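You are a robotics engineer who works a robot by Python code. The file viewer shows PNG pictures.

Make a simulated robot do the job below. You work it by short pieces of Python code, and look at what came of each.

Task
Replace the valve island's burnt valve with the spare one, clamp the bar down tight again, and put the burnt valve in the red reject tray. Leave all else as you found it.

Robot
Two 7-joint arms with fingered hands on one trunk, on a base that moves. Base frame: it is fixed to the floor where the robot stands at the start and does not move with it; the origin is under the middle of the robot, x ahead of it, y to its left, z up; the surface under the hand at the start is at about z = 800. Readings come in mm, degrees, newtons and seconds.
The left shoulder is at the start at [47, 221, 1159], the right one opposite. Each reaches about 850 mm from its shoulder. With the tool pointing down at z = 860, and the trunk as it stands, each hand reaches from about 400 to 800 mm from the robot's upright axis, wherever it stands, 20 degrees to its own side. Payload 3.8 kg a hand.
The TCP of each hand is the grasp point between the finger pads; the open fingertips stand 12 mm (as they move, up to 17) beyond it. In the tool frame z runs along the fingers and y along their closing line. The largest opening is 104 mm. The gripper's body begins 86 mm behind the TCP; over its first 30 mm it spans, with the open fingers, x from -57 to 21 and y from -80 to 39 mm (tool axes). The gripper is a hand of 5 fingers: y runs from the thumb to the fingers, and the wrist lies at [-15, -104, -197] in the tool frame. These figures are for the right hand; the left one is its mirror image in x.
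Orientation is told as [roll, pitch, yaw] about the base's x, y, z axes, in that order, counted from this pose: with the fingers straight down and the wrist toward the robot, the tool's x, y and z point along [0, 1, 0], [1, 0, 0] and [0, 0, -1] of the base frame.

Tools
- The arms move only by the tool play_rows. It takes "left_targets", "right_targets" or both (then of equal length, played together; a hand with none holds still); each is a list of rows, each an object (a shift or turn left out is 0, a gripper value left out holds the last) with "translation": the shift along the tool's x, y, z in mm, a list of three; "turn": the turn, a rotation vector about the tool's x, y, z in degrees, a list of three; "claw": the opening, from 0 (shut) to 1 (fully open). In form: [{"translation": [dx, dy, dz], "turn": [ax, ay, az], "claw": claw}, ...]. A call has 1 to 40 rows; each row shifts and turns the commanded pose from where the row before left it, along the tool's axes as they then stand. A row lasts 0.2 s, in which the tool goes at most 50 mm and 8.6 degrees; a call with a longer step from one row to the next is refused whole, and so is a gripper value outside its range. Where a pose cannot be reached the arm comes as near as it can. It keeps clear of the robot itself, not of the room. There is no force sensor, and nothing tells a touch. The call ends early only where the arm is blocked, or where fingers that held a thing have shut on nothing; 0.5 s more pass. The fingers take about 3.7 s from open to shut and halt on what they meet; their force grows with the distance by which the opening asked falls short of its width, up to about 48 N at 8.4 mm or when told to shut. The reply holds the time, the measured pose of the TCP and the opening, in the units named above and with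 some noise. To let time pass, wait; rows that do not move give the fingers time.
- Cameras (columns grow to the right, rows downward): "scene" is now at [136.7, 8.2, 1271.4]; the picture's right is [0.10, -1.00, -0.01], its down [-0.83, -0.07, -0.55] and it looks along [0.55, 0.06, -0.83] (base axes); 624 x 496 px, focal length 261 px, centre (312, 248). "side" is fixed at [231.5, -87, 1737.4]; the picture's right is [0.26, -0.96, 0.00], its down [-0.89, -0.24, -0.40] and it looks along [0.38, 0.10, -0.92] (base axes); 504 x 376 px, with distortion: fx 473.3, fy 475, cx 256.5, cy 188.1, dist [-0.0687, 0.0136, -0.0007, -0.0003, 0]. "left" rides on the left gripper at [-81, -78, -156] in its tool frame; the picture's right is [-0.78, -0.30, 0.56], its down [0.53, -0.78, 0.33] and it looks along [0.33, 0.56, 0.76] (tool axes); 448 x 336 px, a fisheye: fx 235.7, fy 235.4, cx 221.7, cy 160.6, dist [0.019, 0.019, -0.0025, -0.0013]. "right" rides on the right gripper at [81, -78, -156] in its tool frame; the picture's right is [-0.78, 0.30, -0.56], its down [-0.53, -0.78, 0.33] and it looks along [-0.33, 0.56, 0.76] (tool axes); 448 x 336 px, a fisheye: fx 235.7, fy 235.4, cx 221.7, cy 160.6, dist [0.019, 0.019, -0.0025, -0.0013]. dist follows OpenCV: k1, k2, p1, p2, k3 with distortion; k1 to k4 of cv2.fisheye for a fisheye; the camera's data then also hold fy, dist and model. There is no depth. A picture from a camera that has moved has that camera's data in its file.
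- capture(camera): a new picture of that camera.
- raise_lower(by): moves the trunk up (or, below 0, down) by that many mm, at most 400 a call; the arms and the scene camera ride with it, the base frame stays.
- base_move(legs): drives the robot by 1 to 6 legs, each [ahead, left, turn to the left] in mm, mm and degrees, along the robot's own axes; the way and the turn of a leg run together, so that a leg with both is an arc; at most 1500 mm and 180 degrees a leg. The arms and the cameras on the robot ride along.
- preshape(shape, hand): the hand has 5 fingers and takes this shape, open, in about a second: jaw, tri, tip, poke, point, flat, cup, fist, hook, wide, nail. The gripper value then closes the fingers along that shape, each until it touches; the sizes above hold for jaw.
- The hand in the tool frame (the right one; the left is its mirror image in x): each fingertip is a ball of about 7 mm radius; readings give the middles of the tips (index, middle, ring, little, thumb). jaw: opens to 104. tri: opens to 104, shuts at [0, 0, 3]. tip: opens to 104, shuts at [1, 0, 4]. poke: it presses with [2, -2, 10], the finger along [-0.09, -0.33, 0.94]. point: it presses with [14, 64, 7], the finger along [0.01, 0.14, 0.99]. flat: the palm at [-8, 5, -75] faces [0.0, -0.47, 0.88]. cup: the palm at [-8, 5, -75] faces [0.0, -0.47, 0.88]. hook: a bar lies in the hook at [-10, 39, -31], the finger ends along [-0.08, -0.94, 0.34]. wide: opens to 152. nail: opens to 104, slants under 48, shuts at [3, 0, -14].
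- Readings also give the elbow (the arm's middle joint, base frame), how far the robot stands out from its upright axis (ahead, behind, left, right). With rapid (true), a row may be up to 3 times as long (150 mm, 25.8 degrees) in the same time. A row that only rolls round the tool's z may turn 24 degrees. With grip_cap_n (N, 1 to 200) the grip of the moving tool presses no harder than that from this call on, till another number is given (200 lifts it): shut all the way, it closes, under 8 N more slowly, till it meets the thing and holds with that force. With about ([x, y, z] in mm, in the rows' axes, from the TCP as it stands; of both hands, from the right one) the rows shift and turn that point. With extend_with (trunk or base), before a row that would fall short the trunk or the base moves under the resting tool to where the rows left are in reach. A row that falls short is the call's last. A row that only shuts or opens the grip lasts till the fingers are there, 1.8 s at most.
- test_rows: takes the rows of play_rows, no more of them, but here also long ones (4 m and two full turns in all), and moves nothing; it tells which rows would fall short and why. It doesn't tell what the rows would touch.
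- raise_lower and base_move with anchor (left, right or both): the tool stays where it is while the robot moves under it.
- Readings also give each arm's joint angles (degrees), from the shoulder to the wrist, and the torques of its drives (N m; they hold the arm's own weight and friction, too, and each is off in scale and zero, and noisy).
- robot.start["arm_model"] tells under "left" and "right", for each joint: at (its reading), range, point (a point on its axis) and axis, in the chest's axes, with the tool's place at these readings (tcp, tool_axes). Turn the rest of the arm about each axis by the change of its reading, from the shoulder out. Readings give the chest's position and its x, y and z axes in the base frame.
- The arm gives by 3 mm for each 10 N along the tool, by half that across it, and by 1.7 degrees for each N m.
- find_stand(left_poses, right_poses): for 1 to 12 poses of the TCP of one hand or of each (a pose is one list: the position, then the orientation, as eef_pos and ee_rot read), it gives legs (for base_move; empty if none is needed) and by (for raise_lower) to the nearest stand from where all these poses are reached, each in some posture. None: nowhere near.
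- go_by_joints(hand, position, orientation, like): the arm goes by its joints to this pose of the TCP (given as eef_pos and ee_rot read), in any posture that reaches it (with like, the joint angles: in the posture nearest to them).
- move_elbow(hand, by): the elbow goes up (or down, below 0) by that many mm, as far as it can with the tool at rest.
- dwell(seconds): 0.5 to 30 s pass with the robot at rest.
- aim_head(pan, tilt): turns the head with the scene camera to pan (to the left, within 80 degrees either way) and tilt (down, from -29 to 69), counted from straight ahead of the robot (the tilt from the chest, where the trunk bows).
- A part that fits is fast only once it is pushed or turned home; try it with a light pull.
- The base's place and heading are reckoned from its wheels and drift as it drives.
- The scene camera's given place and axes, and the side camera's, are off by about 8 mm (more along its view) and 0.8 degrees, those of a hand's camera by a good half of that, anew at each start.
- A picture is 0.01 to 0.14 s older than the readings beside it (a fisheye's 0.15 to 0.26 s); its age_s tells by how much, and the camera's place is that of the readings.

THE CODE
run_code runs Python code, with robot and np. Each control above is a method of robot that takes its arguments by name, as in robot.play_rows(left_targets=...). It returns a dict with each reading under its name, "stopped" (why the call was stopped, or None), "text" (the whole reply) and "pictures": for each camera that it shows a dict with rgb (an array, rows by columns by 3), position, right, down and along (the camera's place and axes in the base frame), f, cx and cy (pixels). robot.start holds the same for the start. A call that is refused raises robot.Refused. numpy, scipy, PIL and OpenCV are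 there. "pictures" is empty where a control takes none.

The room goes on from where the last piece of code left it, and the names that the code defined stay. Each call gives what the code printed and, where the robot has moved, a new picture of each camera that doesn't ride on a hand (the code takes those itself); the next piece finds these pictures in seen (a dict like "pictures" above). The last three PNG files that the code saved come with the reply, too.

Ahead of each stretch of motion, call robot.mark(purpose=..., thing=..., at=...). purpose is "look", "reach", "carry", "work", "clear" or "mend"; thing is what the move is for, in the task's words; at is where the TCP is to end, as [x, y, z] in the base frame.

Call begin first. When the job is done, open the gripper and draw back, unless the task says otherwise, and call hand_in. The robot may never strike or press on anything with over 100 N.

Request:
begin()

```text
The code runs in /workdir/runs/start0.
t: 0.0
left_eef_pos: [478.1, 293.8, 1015.8]
left_ee_rot: [0.0, 0.0, 0.0]
left_grip_width: 103.6
left_shape: jaw
left_fingertips: [[-6.4, 58.4, 3.3], [11.7, 58.8, 3.9], [29.1, 60.5, 0.3], [43.3, 56.5, -18.4], [0.0, -59.1, 1.9]]
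left_joint angles: [33.8, 34.5, 3.1, 124.6, 36.9, -109.6, 17.7]
left_joint torques: [15.48, 7.68, 5.07, 3.6, -0.32, 0.7, 0.08]
left_elbow: [178.8, 385.0, 954.0]
right_eef_pos: [493.6, -218.0, 1010.0]
right_ee_rot: [0.0, -0.1, 0.0]
right_grip_width: 103.5
right_shape: jaw
right_fingertips: [[6.4, 57.8, 3.3], [-11.3, 58.6, 4.4], [-28.0, 58.5, 0.4], [-43.2, 56.8, -19.5], [0.1, -58.9, 1.9]]
right_joint angles: [61.3, 59.8, -40.8, 123.7, -125.3, 90.1, -131.1]
right_joint torques: [10.38, 3.51, 6.8, 1.02, -0.58, -0.56, 0.06]
right_elbow: [192.8, -465.4, 1081.9]
trunk travel left (down, up): [-236.0, 220.0]
robot x, y, heading: [-0.5, -0.5, 0.1]
stands out: [570.0, 316.0, 461.0, 542.0]
chest position: [7.9, -0.3, 1164.1]
chest axes: [[0.9917, 0.0, -0.1283], [0.0, 1.0, 0.0], [0.1283, 0.0, 0.9917]]
head pan, tilt: [5.6, 49.0]
at 0 s; pictures: scene, side
```

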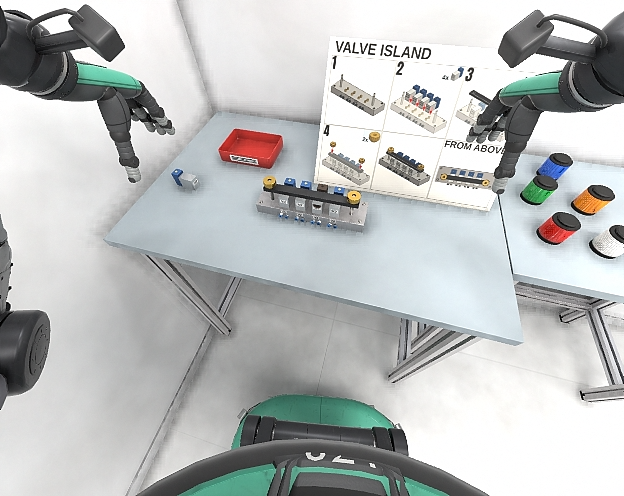

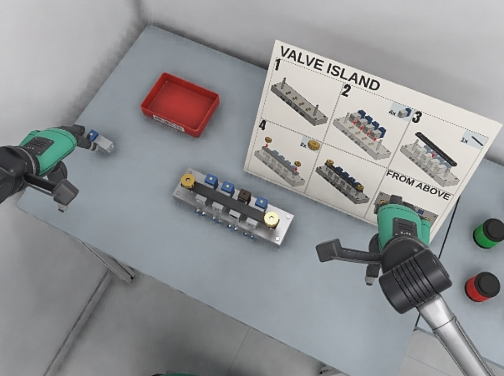

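```python
from PIL import Image
import cv2, json
print(robot.start.keys())
print(robot.start["arm_model"])
P={}
for c in ["scene","side","left","right"]:
    r=robot.capture(camera=c)
    P[c]=r["pictures"][c]
    print(c,{k:v for k,v in P[c].items() if k!="rgb"})
def crop(p,box,s,name):
    im=Image.fromarray(p["rgb"]).crop(box)
    im=im.resize((int(im.width*s),int(im.height*s)),Image.LANCZOS); im.save(name)
crop(P["scene"],(300,20,520,220),5,"a.png")
crop(P["side"],(235,30,504,240),4.5,"b.png")
im=np.hstack([P["left"]["rgb"],P["right"]["rgb"]])
Image.fromarray(im).resize((im.shape[1]*2,im.shape[0]*2),Image.LANCZOS).save("c.png")
```

```text
dict_keys(['stopped', 'text', 't', 'left_eef_pos', 'left_ee_rot', 'left_grip_width', 'left_shape', 'left_fingertips', 'left_joint angles', 'left_joint torques', 'left_elbow', 'right_eef_pos', 'right_ee_rot', 'right_grip_width', 'right_shape', 'right_fingertips', 'right_joint angles', 'right_joint torques', 'right_elbow', 'trunk travel left (down, up)', 'robot x, y, heading', 'stands out', 'chest position', 'chest axes', 'head pan, tilt', 'pictures', 'arm_model'])
{'left': {'at': [33.83, 34.52, 3.08, 124.65, 36.93, -109.57, 17.66], 'range': [[-66.0, 170.0], [-23.0, 147.0], [-147.0, 147.0], [2.0, 144.0], [-164.0, 164.0], [-115.0, 115.0], [-172.0, 172.0]], 'point': [[39.7, 152.1, 0.2], [39.7, 221.1, 0.2], [79.9, 270.8, -59.7], [197.7, 387.9, -182.4], [265.3, 372.4, -98.3], [356.2, 308.7, 95.2], [394.7, 308.7, 55.9]], 'axis': [[0.0, -1.0, 0.0], [0.8306, 0.0, 0.5568], [-0.4588, -0.5667, 0.6843], [0.3598, -0.8227, -0.4401], [-0.4076, 0.2858, -0.8673], [-0.2168, -0.9529, -0.2121], [-0.6993, -0.0001, 0.7148]], 'slides': [False, False, False, False, False, False, False], 'tcp': [485.1, 293.7, -87.0], 'tool_axes': [[0.0, 1.0, 0.0], [0.9917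, 0.0, 0.1283], [0.1283, 0.0, -0.9917]]}, 'right': {'at': [61.3, 59.81, -40.8, 123.73, -125.29, 90.07, -131.13], 'range': [[-66.0, 170.0], [-23.0, 147.0], [-147.0, 147.0], [2.0, 144.0], [-164.0, 164.0], [-115.0, 115.0], [-172.0, 172.0]], 'point': [[39.7, -152.1, 0.2], [39.7, -221.1, 0.2], [78.4, -296.8, -20.9], [193.9, -463.8, -58.6], [268.2, -400.6, -9.8], [372.8, -232.6, 93.0], [411.3, -232.6, 53.7]], 'axis': [[0.0, -1.0, 0.0], [-0.4801, 0.0, -0.8772], [0.4411, -0.8644, -0.2414], [-0.2603, -0.3807, 0.8873], [0.4693, 0.7532, 0.4608], [-0.5384, 0.6577, -0.5268], [0.6993, 0.0, -0.7148]], 'slides': [False, False, False, False, False, False, False], 'tcp': [501.7, -217.6, -89.2], 'tool_axes': [[-0.0001, 1.0, -0.0001], [0.9917, 0.0001, 0.1283], [0.1283, -0.0001, -0.9917]]}}
scene {'position': array([ 136.7,    8.2, 1271.4]), 'right': array([ 0.0962, -0.9953, -0.0124]), 'down': array([-0.8289, -0.0732, -0.5546]), 'along': array([ 0.5511,  0.0637, -0.832 ]), 'f': 260.6, 'cx': 312.0, 'cy': 248.0, 'age_s': 0.11}
side {'position': array([ 231.5,  -87. , 1737.4]), 'right': array([ 0.2648, -0.9643,  0.    ]), 'down': array([-0.8855, -0.2431, -0.3959]), 'along': array([ 0.3818,  0.1048, -0.9183]), 'f': 473.3, 'cx': 256.5, 'cy': 188.1, 'fy': 475.0, 'dist': array([-0.0687,  0.0136, -0.0007, -0.0003,  0.    ]), 'model': 'radial', 'age_s': 0.12}
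left {'position': array([ 400.5,  211.9, 1170.6]), 'right': array([-0.2955, -0.7764, -0.5566]), 'down': array([-0.7784,  0.5334, -0.3308]), 'along': array([ 0.5538,  0.3357, -0.762 ]), 'f': 235.7, 'cx': 221.7, 'cy': 160.6, 'fy': 235.4, 'dist': array([ 0.019 ,  0.019 , -0.0025, -0.0013]), 'model': 'fisheye', 'age_s': 0.225}
right {'position': array([ 415.9, -136.6, 1166.1]), 'right': array([ 0.2967, -0.7764,  0.5561]), 'down': array([-0.7768, -0.535 , -0.3324]), 'along': array([ 0.5555, -0.3333, -0.7617]), 'f': 235.7, 'cx': 221.7, 'cy': 160.6, 'fy': 235.4, 'dist': array([ 0.019 ,  0.019 , -0.0025, -0.0013]), 'model': 'fisheye', 'age_s': 0.248}
at 0 s; pictures: a.png, b.png, c.png
```

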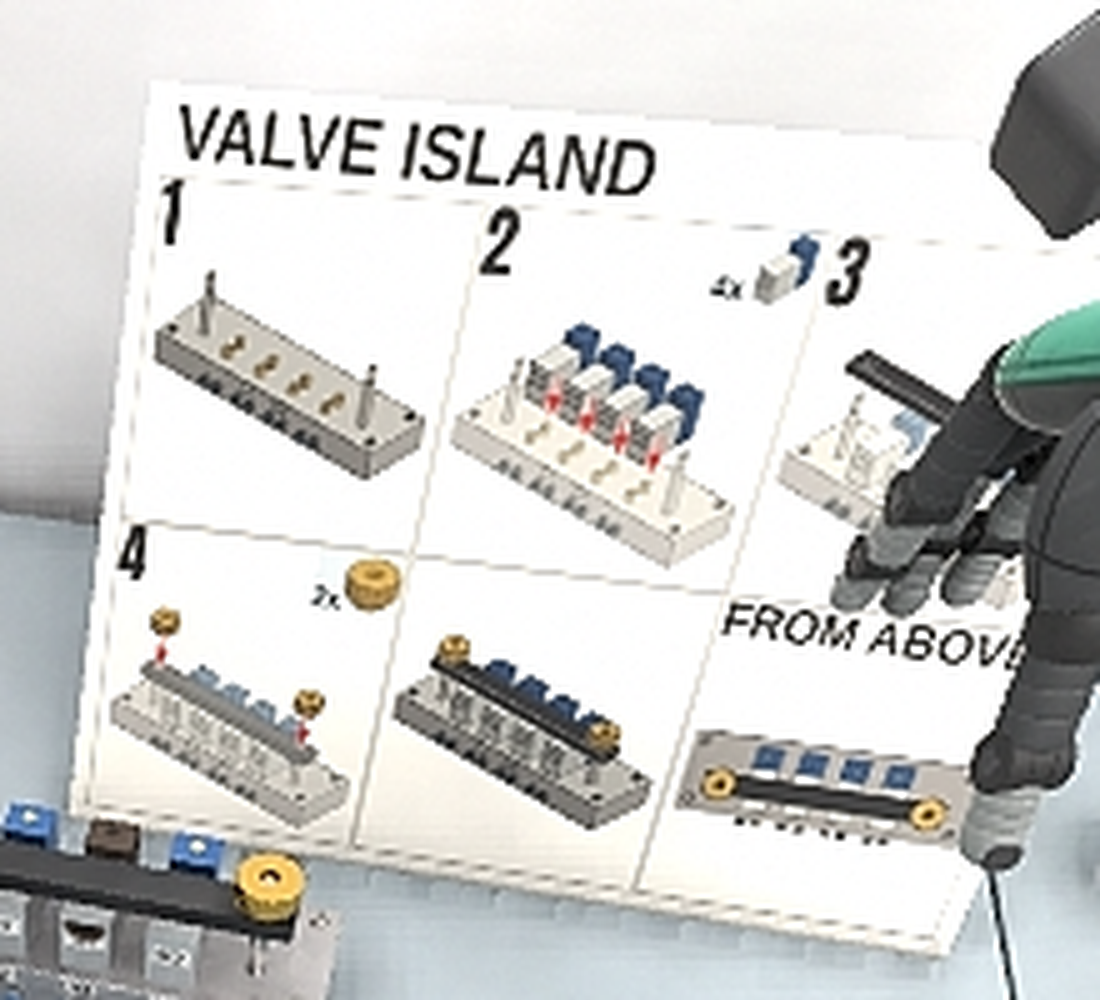

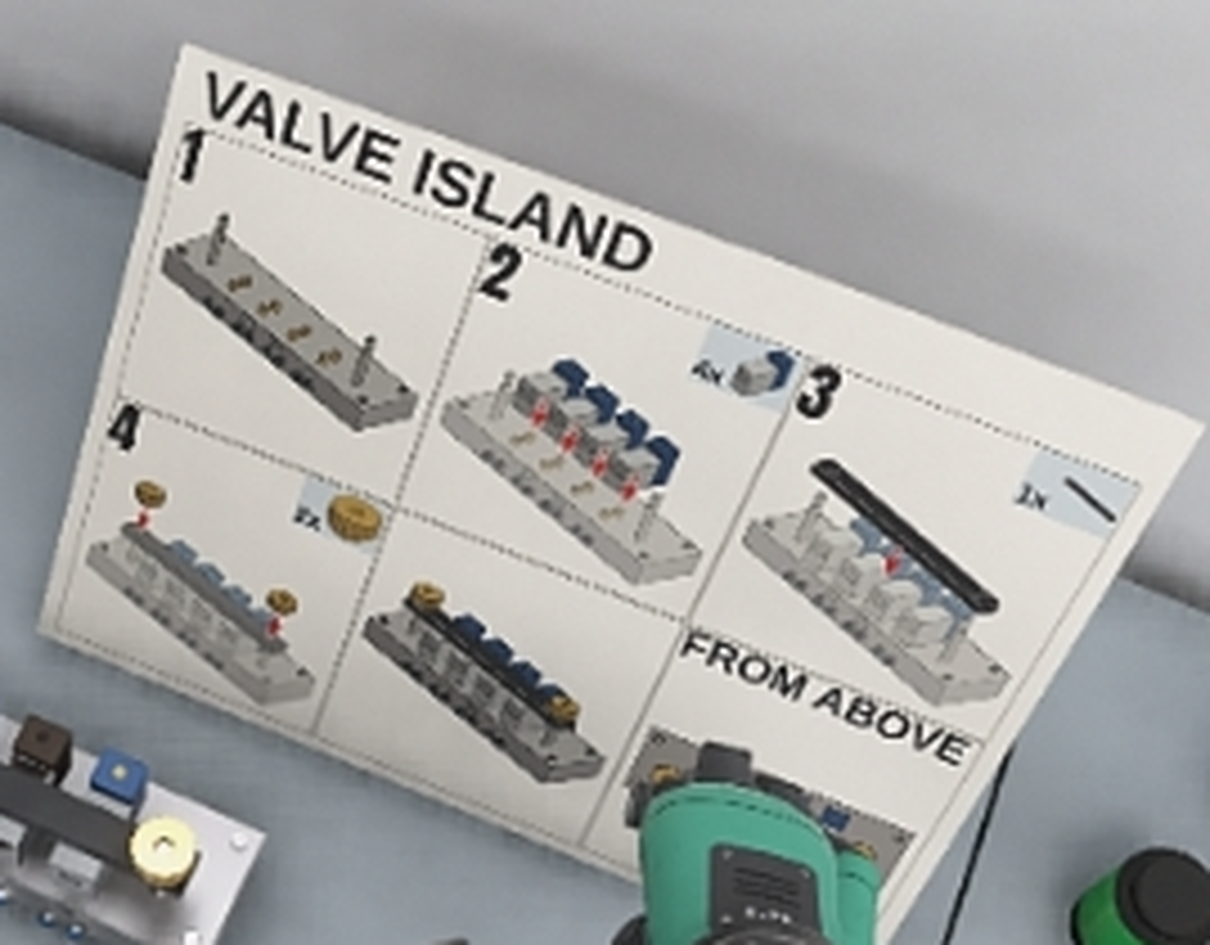

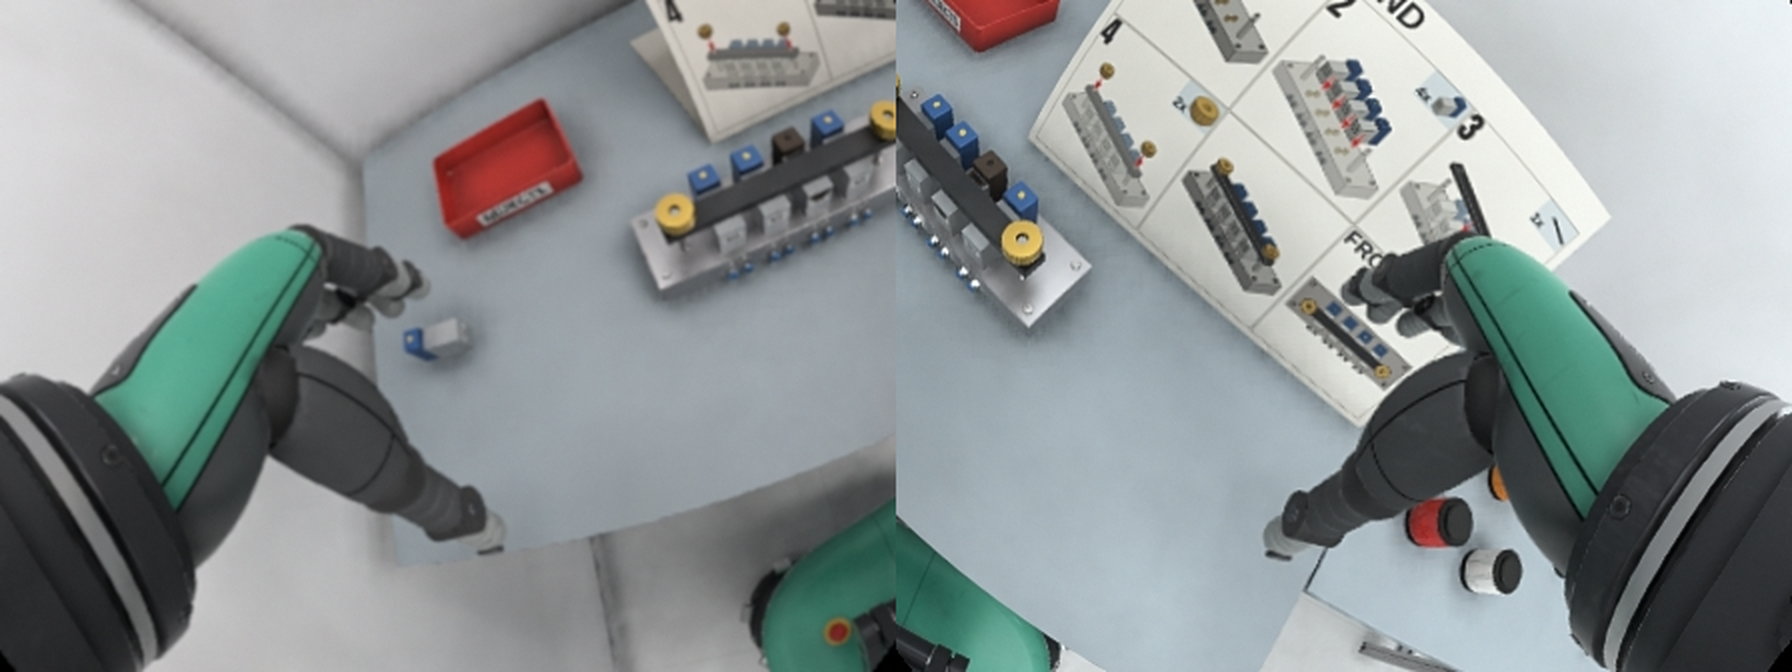

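```python
def cap(c,n=4):
    ims=[]
    for i in range(n):
        r=robot.capture(camera=c); p=r["pictures"][c]; ims.append(p["rgb"].astype(float))
    p=dict(p); p["rgb"]=np.clip(np.mean(ims,0)+.5,0,255).astype(np.uint8); p["r"]={k:v for k,v in r.items() if k!="pictures"}
    return p
for c in P: P[c]=cap(c,6)
print(P["left"]["r"])
from PIL import ImageDraw
def crop(p,box,s,name=None,grid=10,pts=None):
    im=Image.fromarray(p["rgb"]).crop(box)
    im=im.resize((int(im.width*s),int(im.height*s)),Image.BICUBIC)
    d=ImageDraw.Draw(im)
    if grid:
        for x in range((box[0]//grid+1)*grid,box[2],grid):
            X=(x-box[0]+.5)*s; d.line([(X,0),(X,6)],fill=(255,0,0)); d.text((X-8,7),str(x),fill=(255,0,0))
        for y in range((box[1]//grid+1)*grid,box[3],grid):
            Y=(y-box[1]+.5)*s; d.line([(0,Y),(6,Y)],fill=(255,0,0)); d.text((8,Y-5),str(y),fill=(255,0,0))
    if pts is not None:
        for (x,y) in pts:
            X=(x-box[0]+.5)*s;Y=(y-box[1]+.5)*s
            d.ellipse([X-2,Y-2,X+2,Y+2],fill=(255,0,255))
    if name: im.save(name)
    return im
crop(P["scene"],(245,160,380,245),10,"a.png")
crop(P["left"],(305,35,448,160),9,"b.png")
crop(P["right"],(0,25,115,175),8,"c.png")
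```

```text
{'stopped': None, 'text': 'taken', 'taken': ''}
at 0 s; pictures: a.png, b.png, c.png
```

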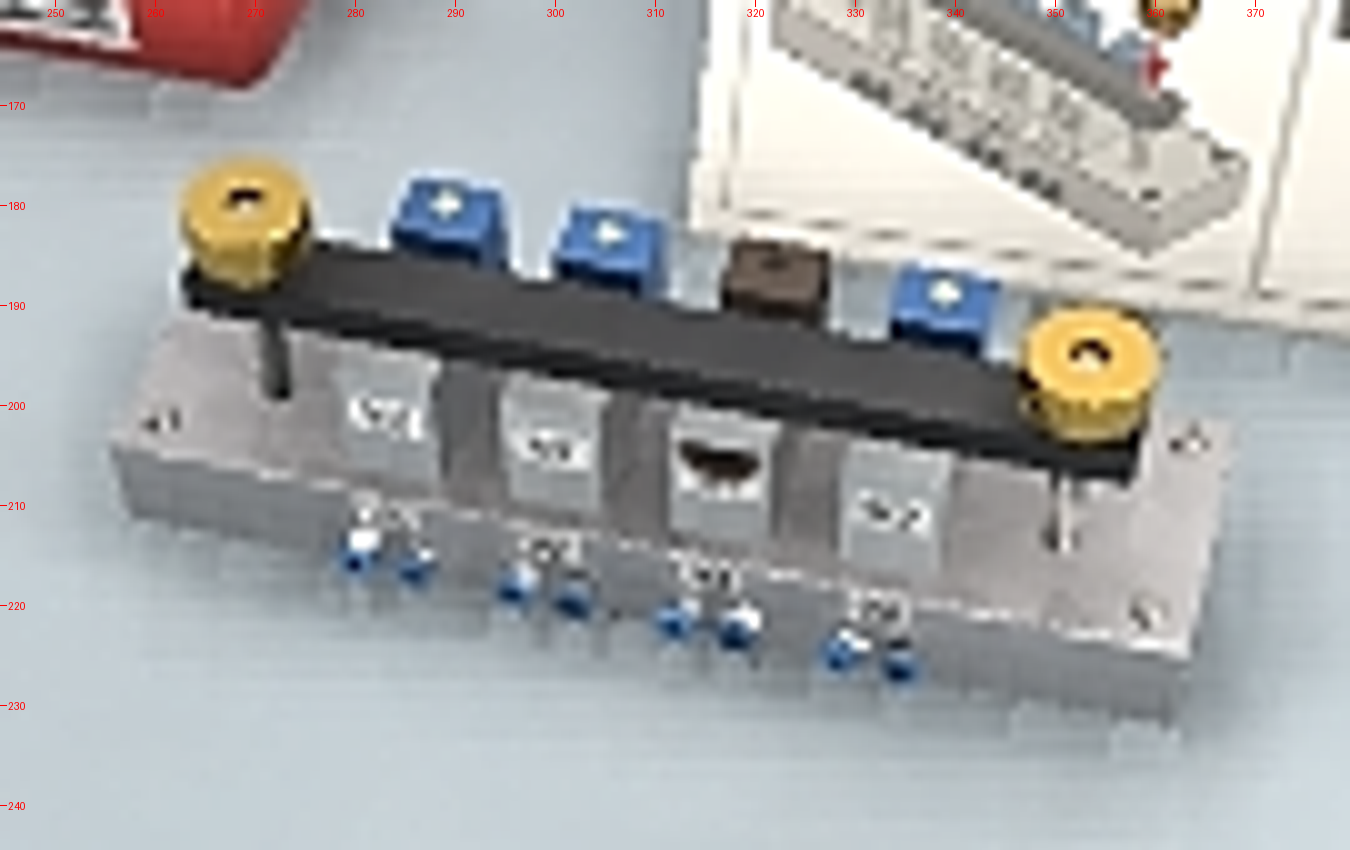

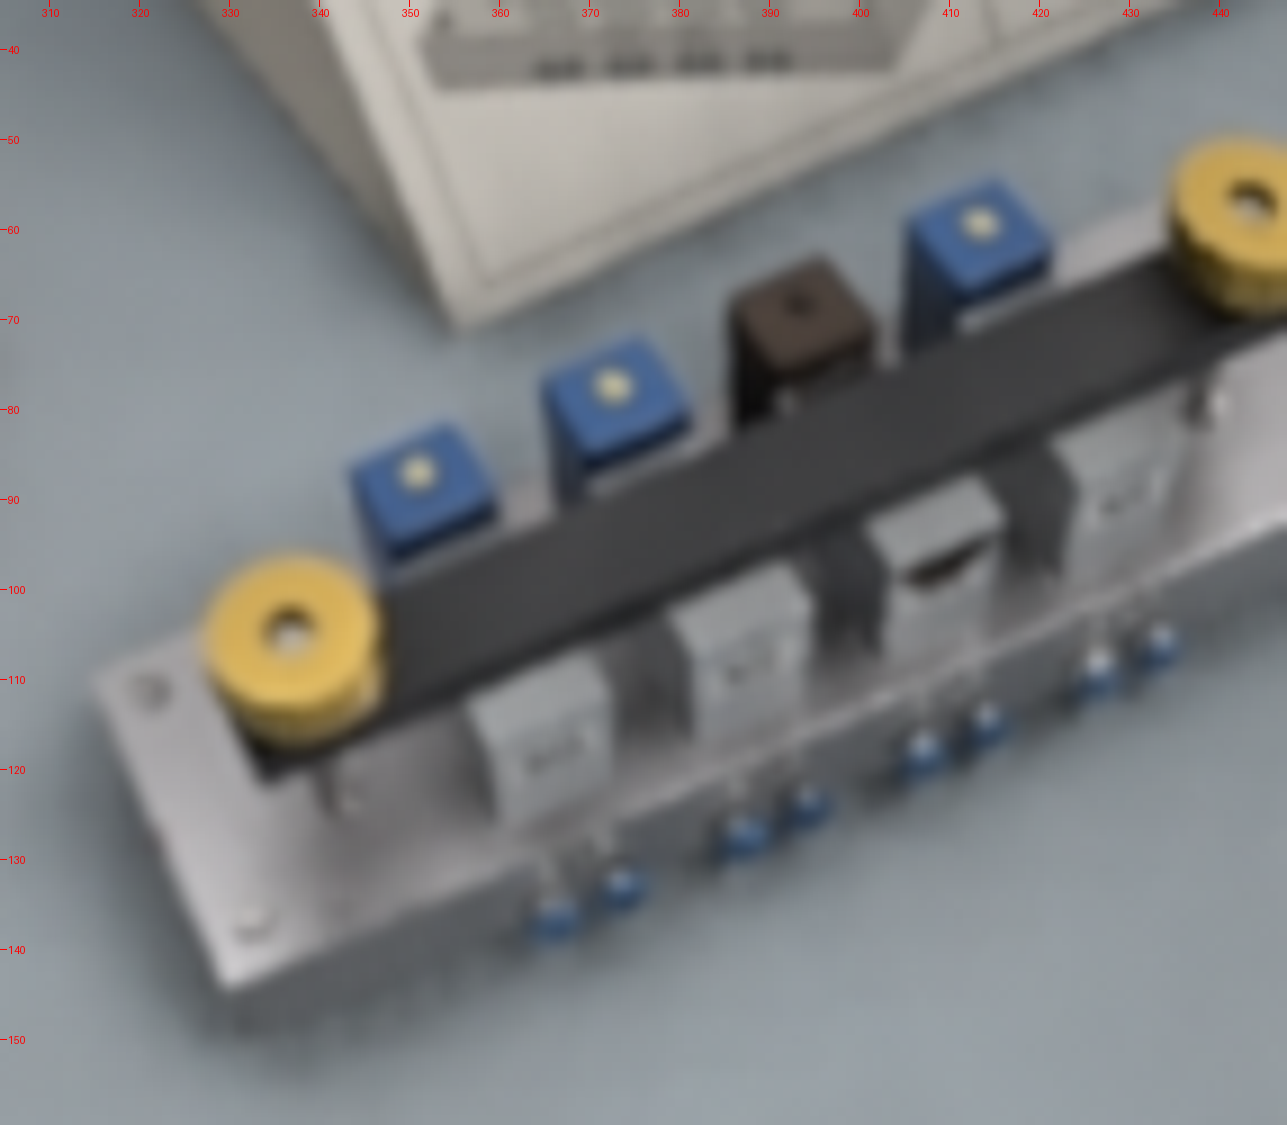

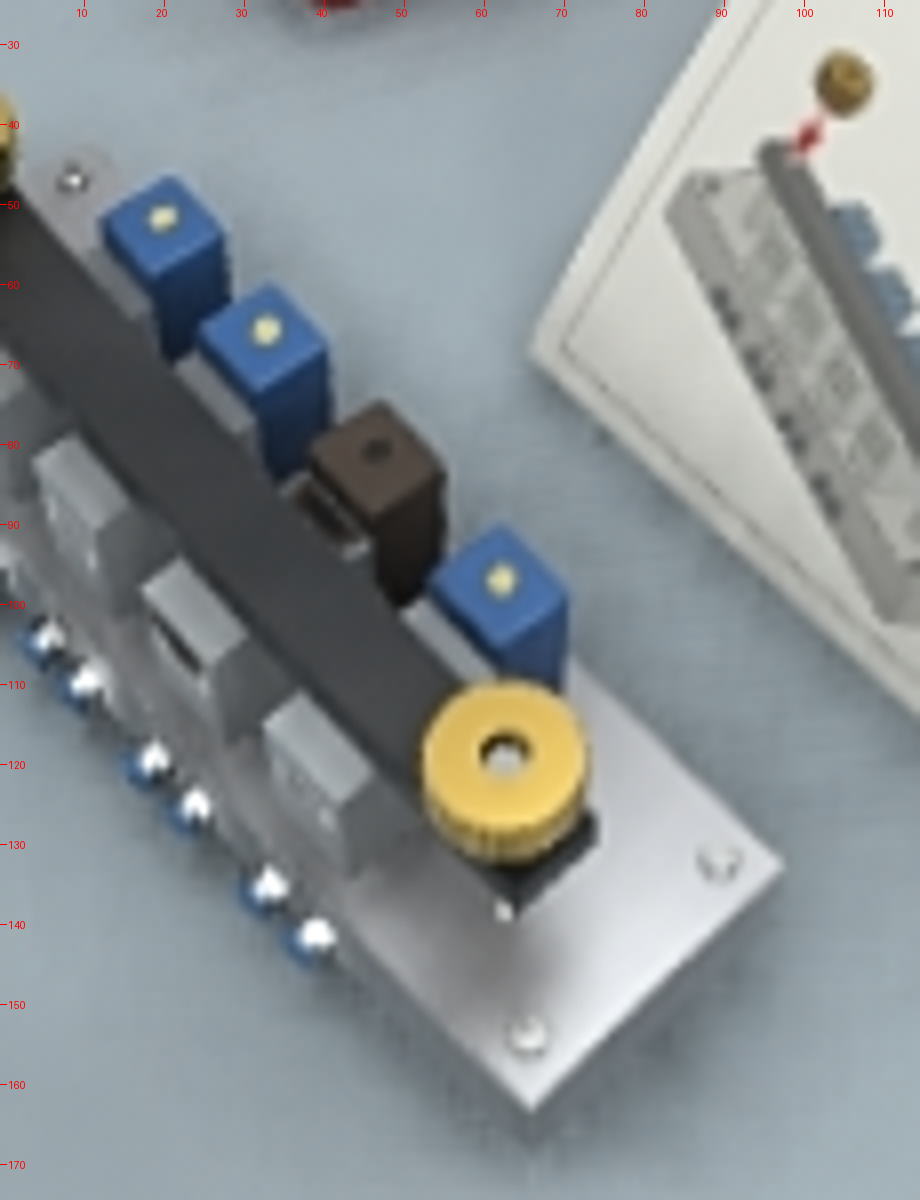

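```python
crop(P["side"],(165,155,305,255),9,"a.png")
a=crop(P["scene"],(160,155,215,205),10);b=crop(P["side"],(75,115,130,165),10);c=crop(P["left"],(190,145,245,195),10)
im=Image.new("RGB",(1650,500));im.paste(a,(0,0));im.paste(b,(550,0));im.paste(c,(1100,0));im.save("b.png")
crop(P["right"],(60,0,360,220),5,"c.png")
```

```text
at 0 s; pictures: a.png, b.png, c.png
```

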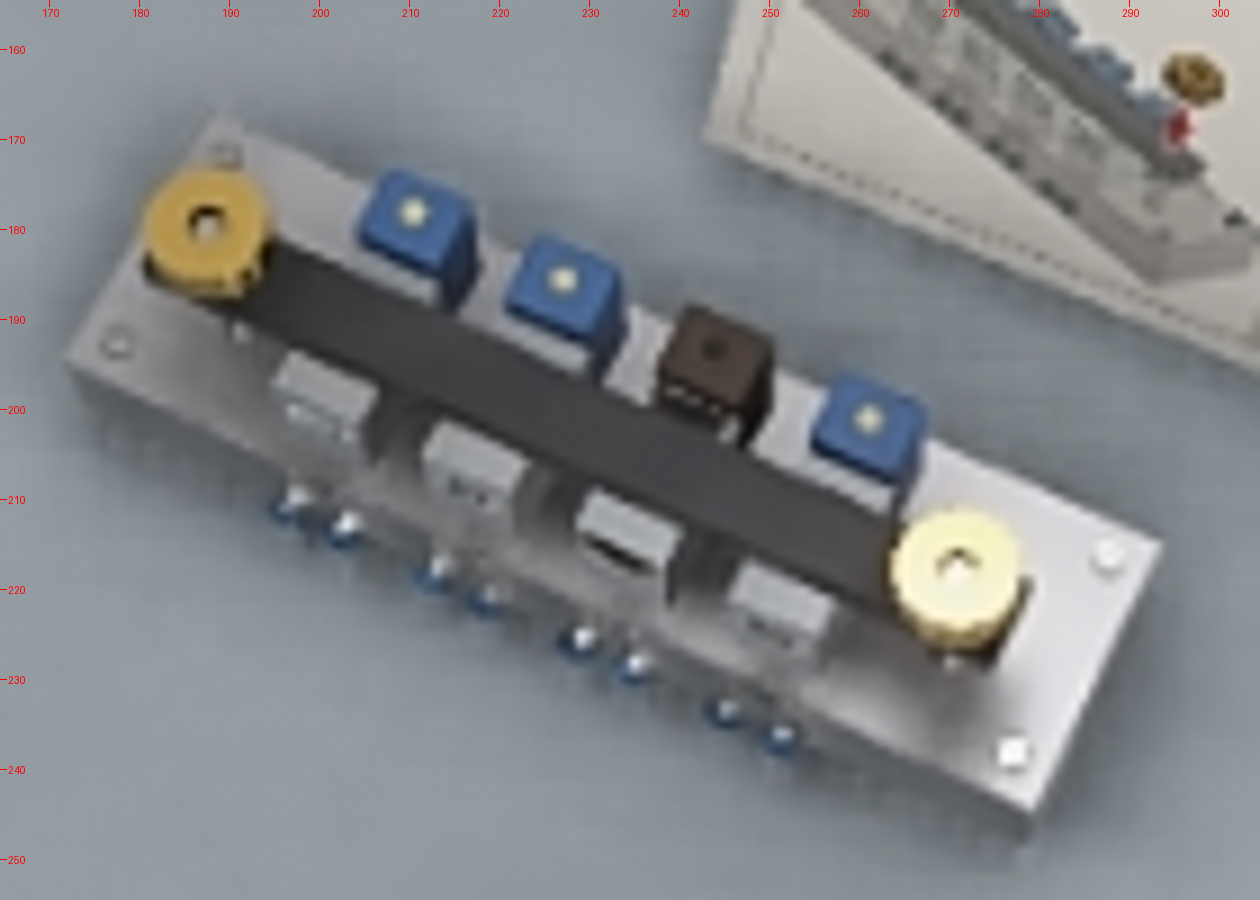

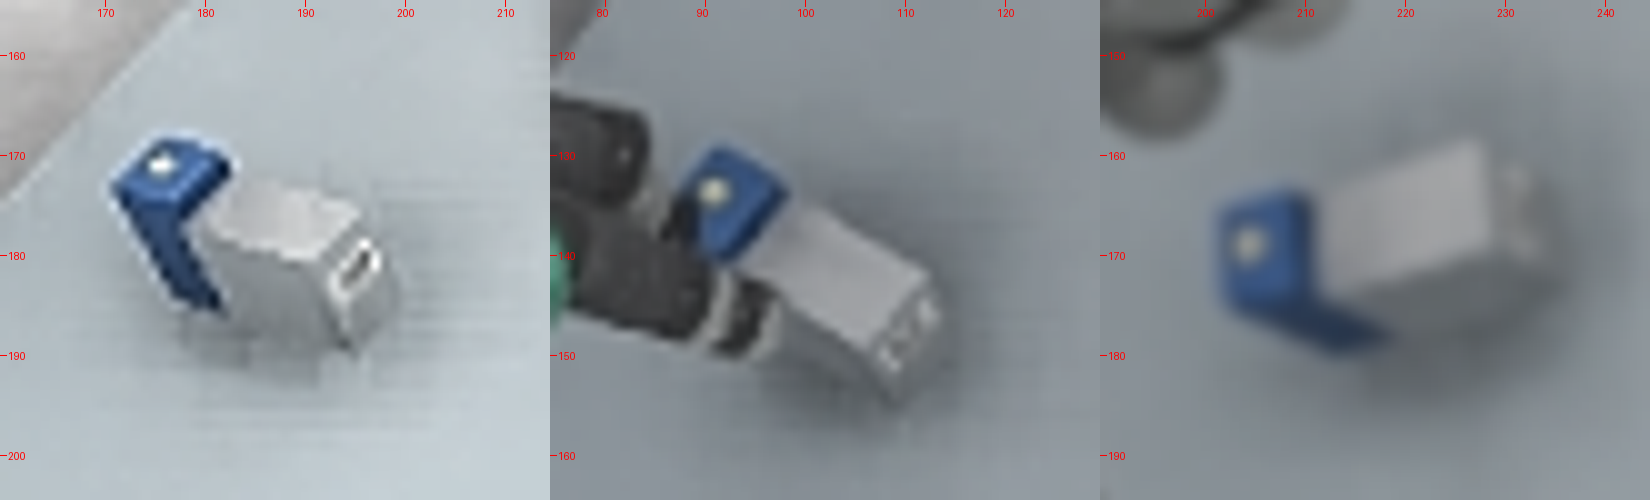

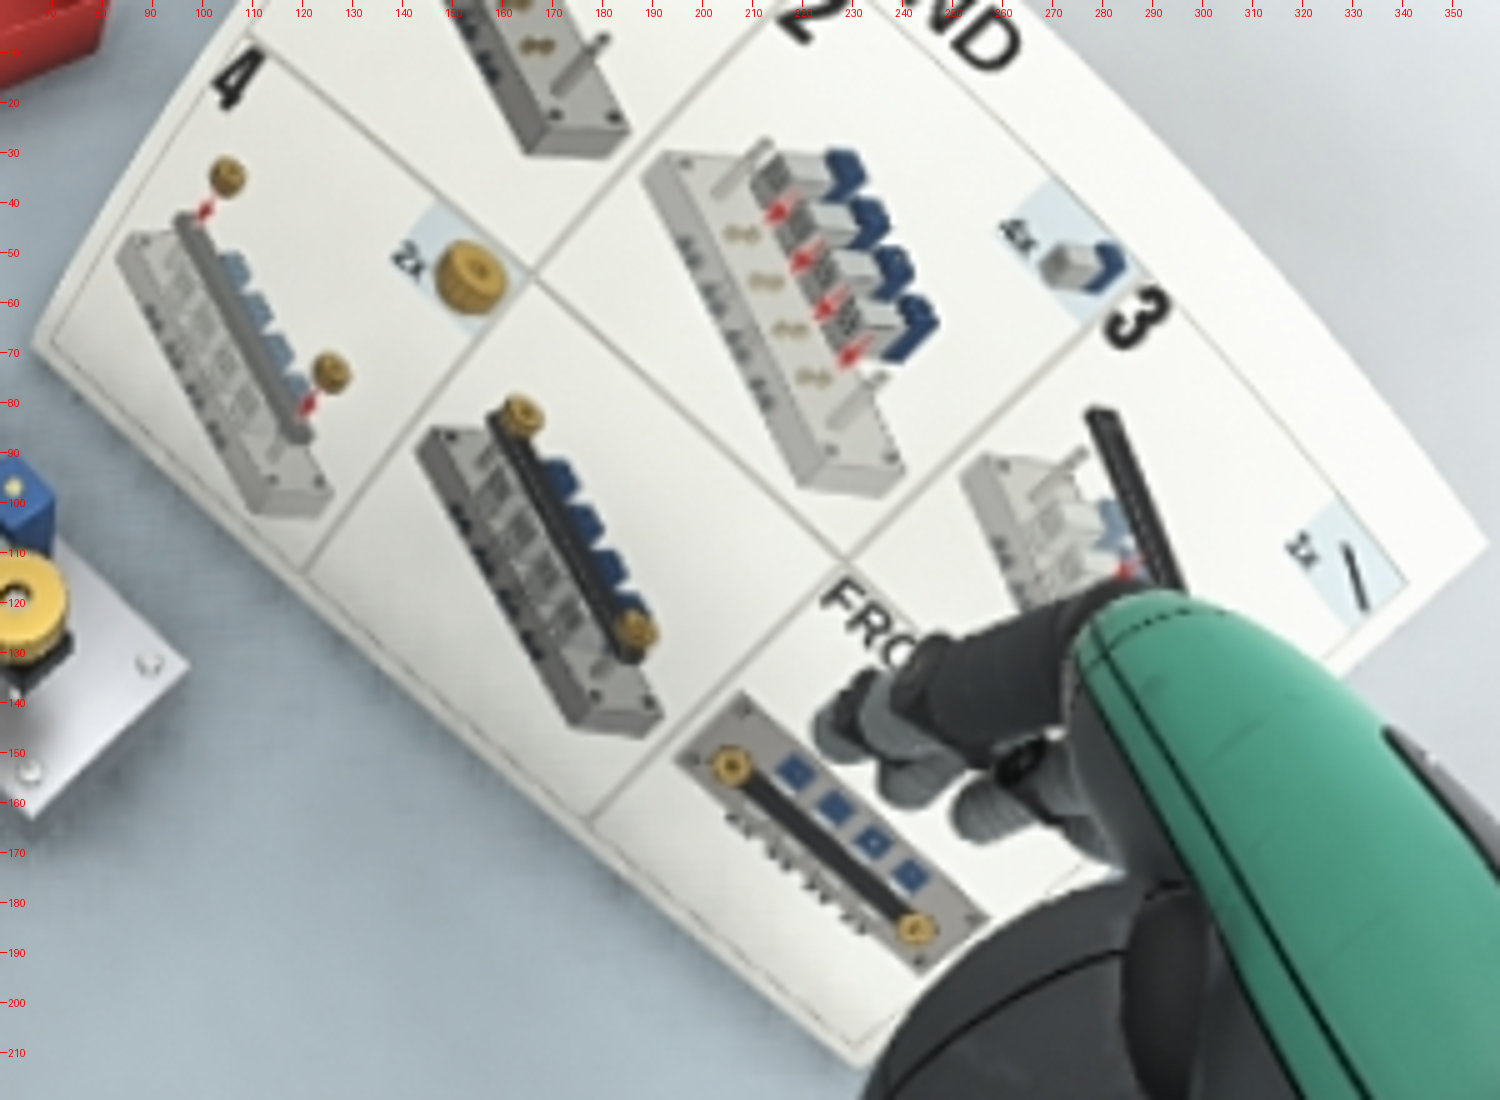

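```python
from scipy.spatial.transform import Rotation as Rot
from scipy.optimize import least_squares
np.set_printoptions(precision=2,suppress=True,linewidth=160)
R0=np.array([[0,1,0],[1,0,0],[0,0,-1.]]).T
def Rrpy(rpy): return Rot.from_euler("xyz",rpy,degrees=True).as_matrix()@R0
def rpyR(R): return Rot.from_matrix(R@R0.T).as_euler("xyz",degrees=True)
COR={c:np.zeros(6) for c in P}
def campose(p,c,cor=None):
    cor=COR[c] if cor is None else cor
    R=np.array([p["right"],p["down"],p["along"]]).T
    u,_,vt=np.linalg.svd(R);R=u@vt
    return np.array(p["position"])+R@cor[:3], R@Rot.from_rotvec(np.radians(cor[3:])).as_matrix()
def projc(p,X):
    X=np.atleast_2d(X)
    fy=p.get("fy",p["f"]);m=p.get("model")
    if m=="fisheye":
        rr=np.hypot(X[:,0],X[:,1])+1e-12;th=np.arctan2(rr,X[:,2]);k=p["dist"]
        td=th*(1+k[0]*th**2+k[1]*th**4+k[2]*th**6+k[3]*th**8);x=X[:,0]*td/rr;y=X[:,1]*td/rr
    else:
        x=X[:,0]/X[:,2];y=X[:,1]/X[:,2]
        if m=="radial":
            k1,k2,p1,p2,k3=p["dist"];r2=x*x+y*y;g=1+k1*r2+k2*r2**2+k3*r2**3
            x,y=x*g+2*p1*x*y+p2*(r2+2*x*x),y*g+p1*(r2+2*y*y)+2*p2*x*y
    return np.c_[p["f"]*x+p["cx"],fy*y+p["cy"]]
def proj(p,X,cor=None):
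    t,R=campose(p,p["c"],cor); return projc(p,(np.atleast_2d(X)-t)@R)
def ray(p,uv):
    t,R=campose(p,p["c"])
    s=least_squares(lambda a:projc(p,np.array([a[0],a[1],1]))[0]-uv,[0.01,0.01]).x
    d=R@np.array([s[0],s[1],1]);return t,d/np.linalg.norm(d)
def onz(p,uv,z):
    t,d=ray(p,np.array(uv,float));return t+d*(z-t[2])/d[2]
def tri(obs):
    A=np.zeros((3,3));b=np.zeros(3)
    for p,uv in obs:
        t,d=ray(p,np.array(uv,float));M=np.eye(3)-np.outer(d,d);A+=M;b+=M@t
    X=np.linalg.solve(A,b)
    s=least_squares(lambda X:np.concatenate([proj(p,X)[0]-uv for p,uv in obs]),X)
    return s.x,s.fun
for c in P:P[c]["c"]=c
P0=dict(P)
def px(o,s,X,Y): return np.array([o[0]+X/s-.5,o[1]+Y/s-.5])
raw={"scene":((245,160),10,dict(nL=(245,202),nR=(1090,355),l1=(447,203),l2=(609,232),l3=(775,260),l4=(946,291),FL=(110,447),FR=(1190,655),BR=(1232,425),sFL=(162,420),sFR=(1147,612),sBR=(1190,440))),
"left":((305,35),9,dict(nL=(290,629),nR=(1250,203),l1=(418,472),l2=(613,385),l3=(799,304),l4=(981,223),FL=(228,990),BL=(90,680),sFL=(252,926),sBL=(150,692))),
"right":((0,25),8,dict(nR=(505,752),l1=(163,217),l2=(266,330),l3=(377,450),l4=(502,580),FR=(531,1108),BR=(785,865),sFR=(527,1036),sBR=(720,862),sBL=(73,179))),
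"side":((165,155),9,dict(nL=(207,223),nR=(957,566),l1=(413,212),l2=(563,280),l3=(714,349),l4=(869,419),FL=(64,358),FR=(1033,810),BR=(1163,543),BL=(220,112),sFL=(117,343),sFR=(1013,751),sBR=(1108,555),sBL=(226,155)))}
OBS=[]
for c,(o,s,d) in raw.items():
    for k,v in d.items(): OBS.append((P0[c],k,px(o,s,*v)))
OBS+=[(P0["scene"],"sp",np.array([175.6,170.9])),(P0["side"],"sp",np.array([90.8,133.5])),(P0["left"],"sp",np.array([204.3,168.9]))]
OBS+=[(P0["scene"],"bdBL",px((245,160),10,690,228)),(P0["side"],"bdBL",px((165,155),9,704,137)),(P0["left"],"bdBL",px((305,35),9,458,330)),(P0["right"],"bdBL",px((0,25),8,530,350))]
FIX={}
def ba():
    names=sorted({k for _,k,_ in OBS if k not in FIX});cams=list(COR)
    X0=[tri([(p,uv) for p,k,uv in OBS if k==n])[0] for n in names]
    sig={"scene":[5,5,8,.5,.5,.5],"side":[5,5,8,.5,.5,.5],"left":[2.7,2.7,4,.3,.3,.3],"right":[2.7,2.7,4,.3,.3,.3]}
    def f(v):
        cor={c:v[6*i:6*i+6] for i,c in enumerate(cams)};X=dict(zip(names,v[24:].reshape(-1,3)));X.update(FIX)
        r=[(proj(p,X[k],cor[p["c"]])[0]-uv)/(1.5 if k in FIX else .4) for p,k,uv in OBS]
        return np.concatenate(r+[cor[c]/sig[c] for c in cams])
    s=least_squares(f,np.r_[np.concatenate([COR[c] for c in cams]),np.ravel(X0)])
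    for i,c in enumerate(cams):COR[c]=s.x[6*i:6*i+6];print(c,COR[c])
    print("rms",np.sqrt(np.mean(s.fun**2)))
    return dict(zip(names,s.x[24:].reshape(-1,3)))
W=ba()
for k,v in W.items():print(k,v)
print(np.linalg.norm(W["nL"]-W["nR"]),np.linalg.norm(W["l1"]-W["l4"])/3)
print("board TL",tri([(P0["scene"],(329.5,36)),(P0["side"],(275.5,39.5))]))
print("board TR",tri([(P0["right"],(357,108)),(P0["side"],(502,124))]))
print("board BR",tri([(P0["right"],(231,213)),(P0["scene"],(489,211))]))
```

```text
scene [-1.84 -2.79 15.5   0.37  0.19  0.91]
side [ 1.57 -1.66 -1.82  0.12  0.14  0.09]
left [ 0.73  2.68 -0.83 -0.56  0.15 -0.44]
right [ 1.89 -0.3  -1.39  0.05  0.13  0.42]
rms 0.45659768560392566
BL [629.73 170.3  814.64]
BR [581.25 -74.74 818.13]
FL [556.61 183.71 819.82]
FR [511.26 -62.24 819.25]
bdBL [661.03  57.6  799.17]
l1 [597.95 107.2  860.02]
l2 [591.01  69.49 859.61]
l3 [583.95  32.2  859.39]
l4 [576.71  -5.8  859.51]
nL [576.1  146.81 877.24]
nR [542.29 -34.64 875.99]
sBL [615.47 163.31 821.71]
sBR [573.4  -64.01 820.51]
sFL [564.08 173.28 820.52]
sFR [522.67 -53.79 819.29]
sp [641.88 401.06 835.11]
184.5772858730928 38.32847313093406
board TL (array([ 811.85,   32.37, 1058.57]), array([ 0.26,  0.05, -0.22, -0.08]))
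board TR (array([ 741.82, -383.16, 1059.88]), array([ 0.16,  0.44, -0.28, -0.37]))
board BR (array([ 598.47, -364.12,  789.2 ]), array([ 0.2 ,  0.17, -0.25, -0.05]))
at 0 s; pictures: none, as the robot has not moved
```

```python
S=dict(robot.start)
def tips(h,S_=None):
    S_=S_ or S
    return np.array(S_[h+"_eef_pos"])+np.array(S_[h+"_fingertips"])@Rrpy(S_[h+"_ee_rot"]).T
def mont(ims,name,cols=None):
    cols=cols or len(ims);w=max(i.width for i in ims);h=max(i.height for i in ims);rows=-(-len(ims)//cols)
    M=Image.new("RGB",(w*cols,h*rows))
    for i,im in enumerate(ims):M.paste(im,((i%cols)*w,(i//cols)*h))
    M.save(name)
def around(p,uv,hw,s,pts=None,hh=None,grid=10):
    hh=hh or hw
    x,y=int(uv[0]),int(uv[1]);return crop(p,(x-hw,y-hh,x+hw,y+hh),s,pts=pts,grid=grid)
ims=[]
for c,h in [("scene","left"),("scene","right"),("side","left"),("side","right")]:
    u=proj(P0[c],tips(h));ims.append(around(P0[c],(u[0]+u[4])/2,48,7,u))
mont(ims,"a.png",2)
ims=[]
for h in ["left","right"]:
    u=proj(P0[h],tips(h));ims+= [around(P0[h],u[1],35,9,u),around(P0[h],u[4],35,9,u)]
mont(ims,"b.png",2)
```

```text
at 0 s; pictures: a.png, b.png
```

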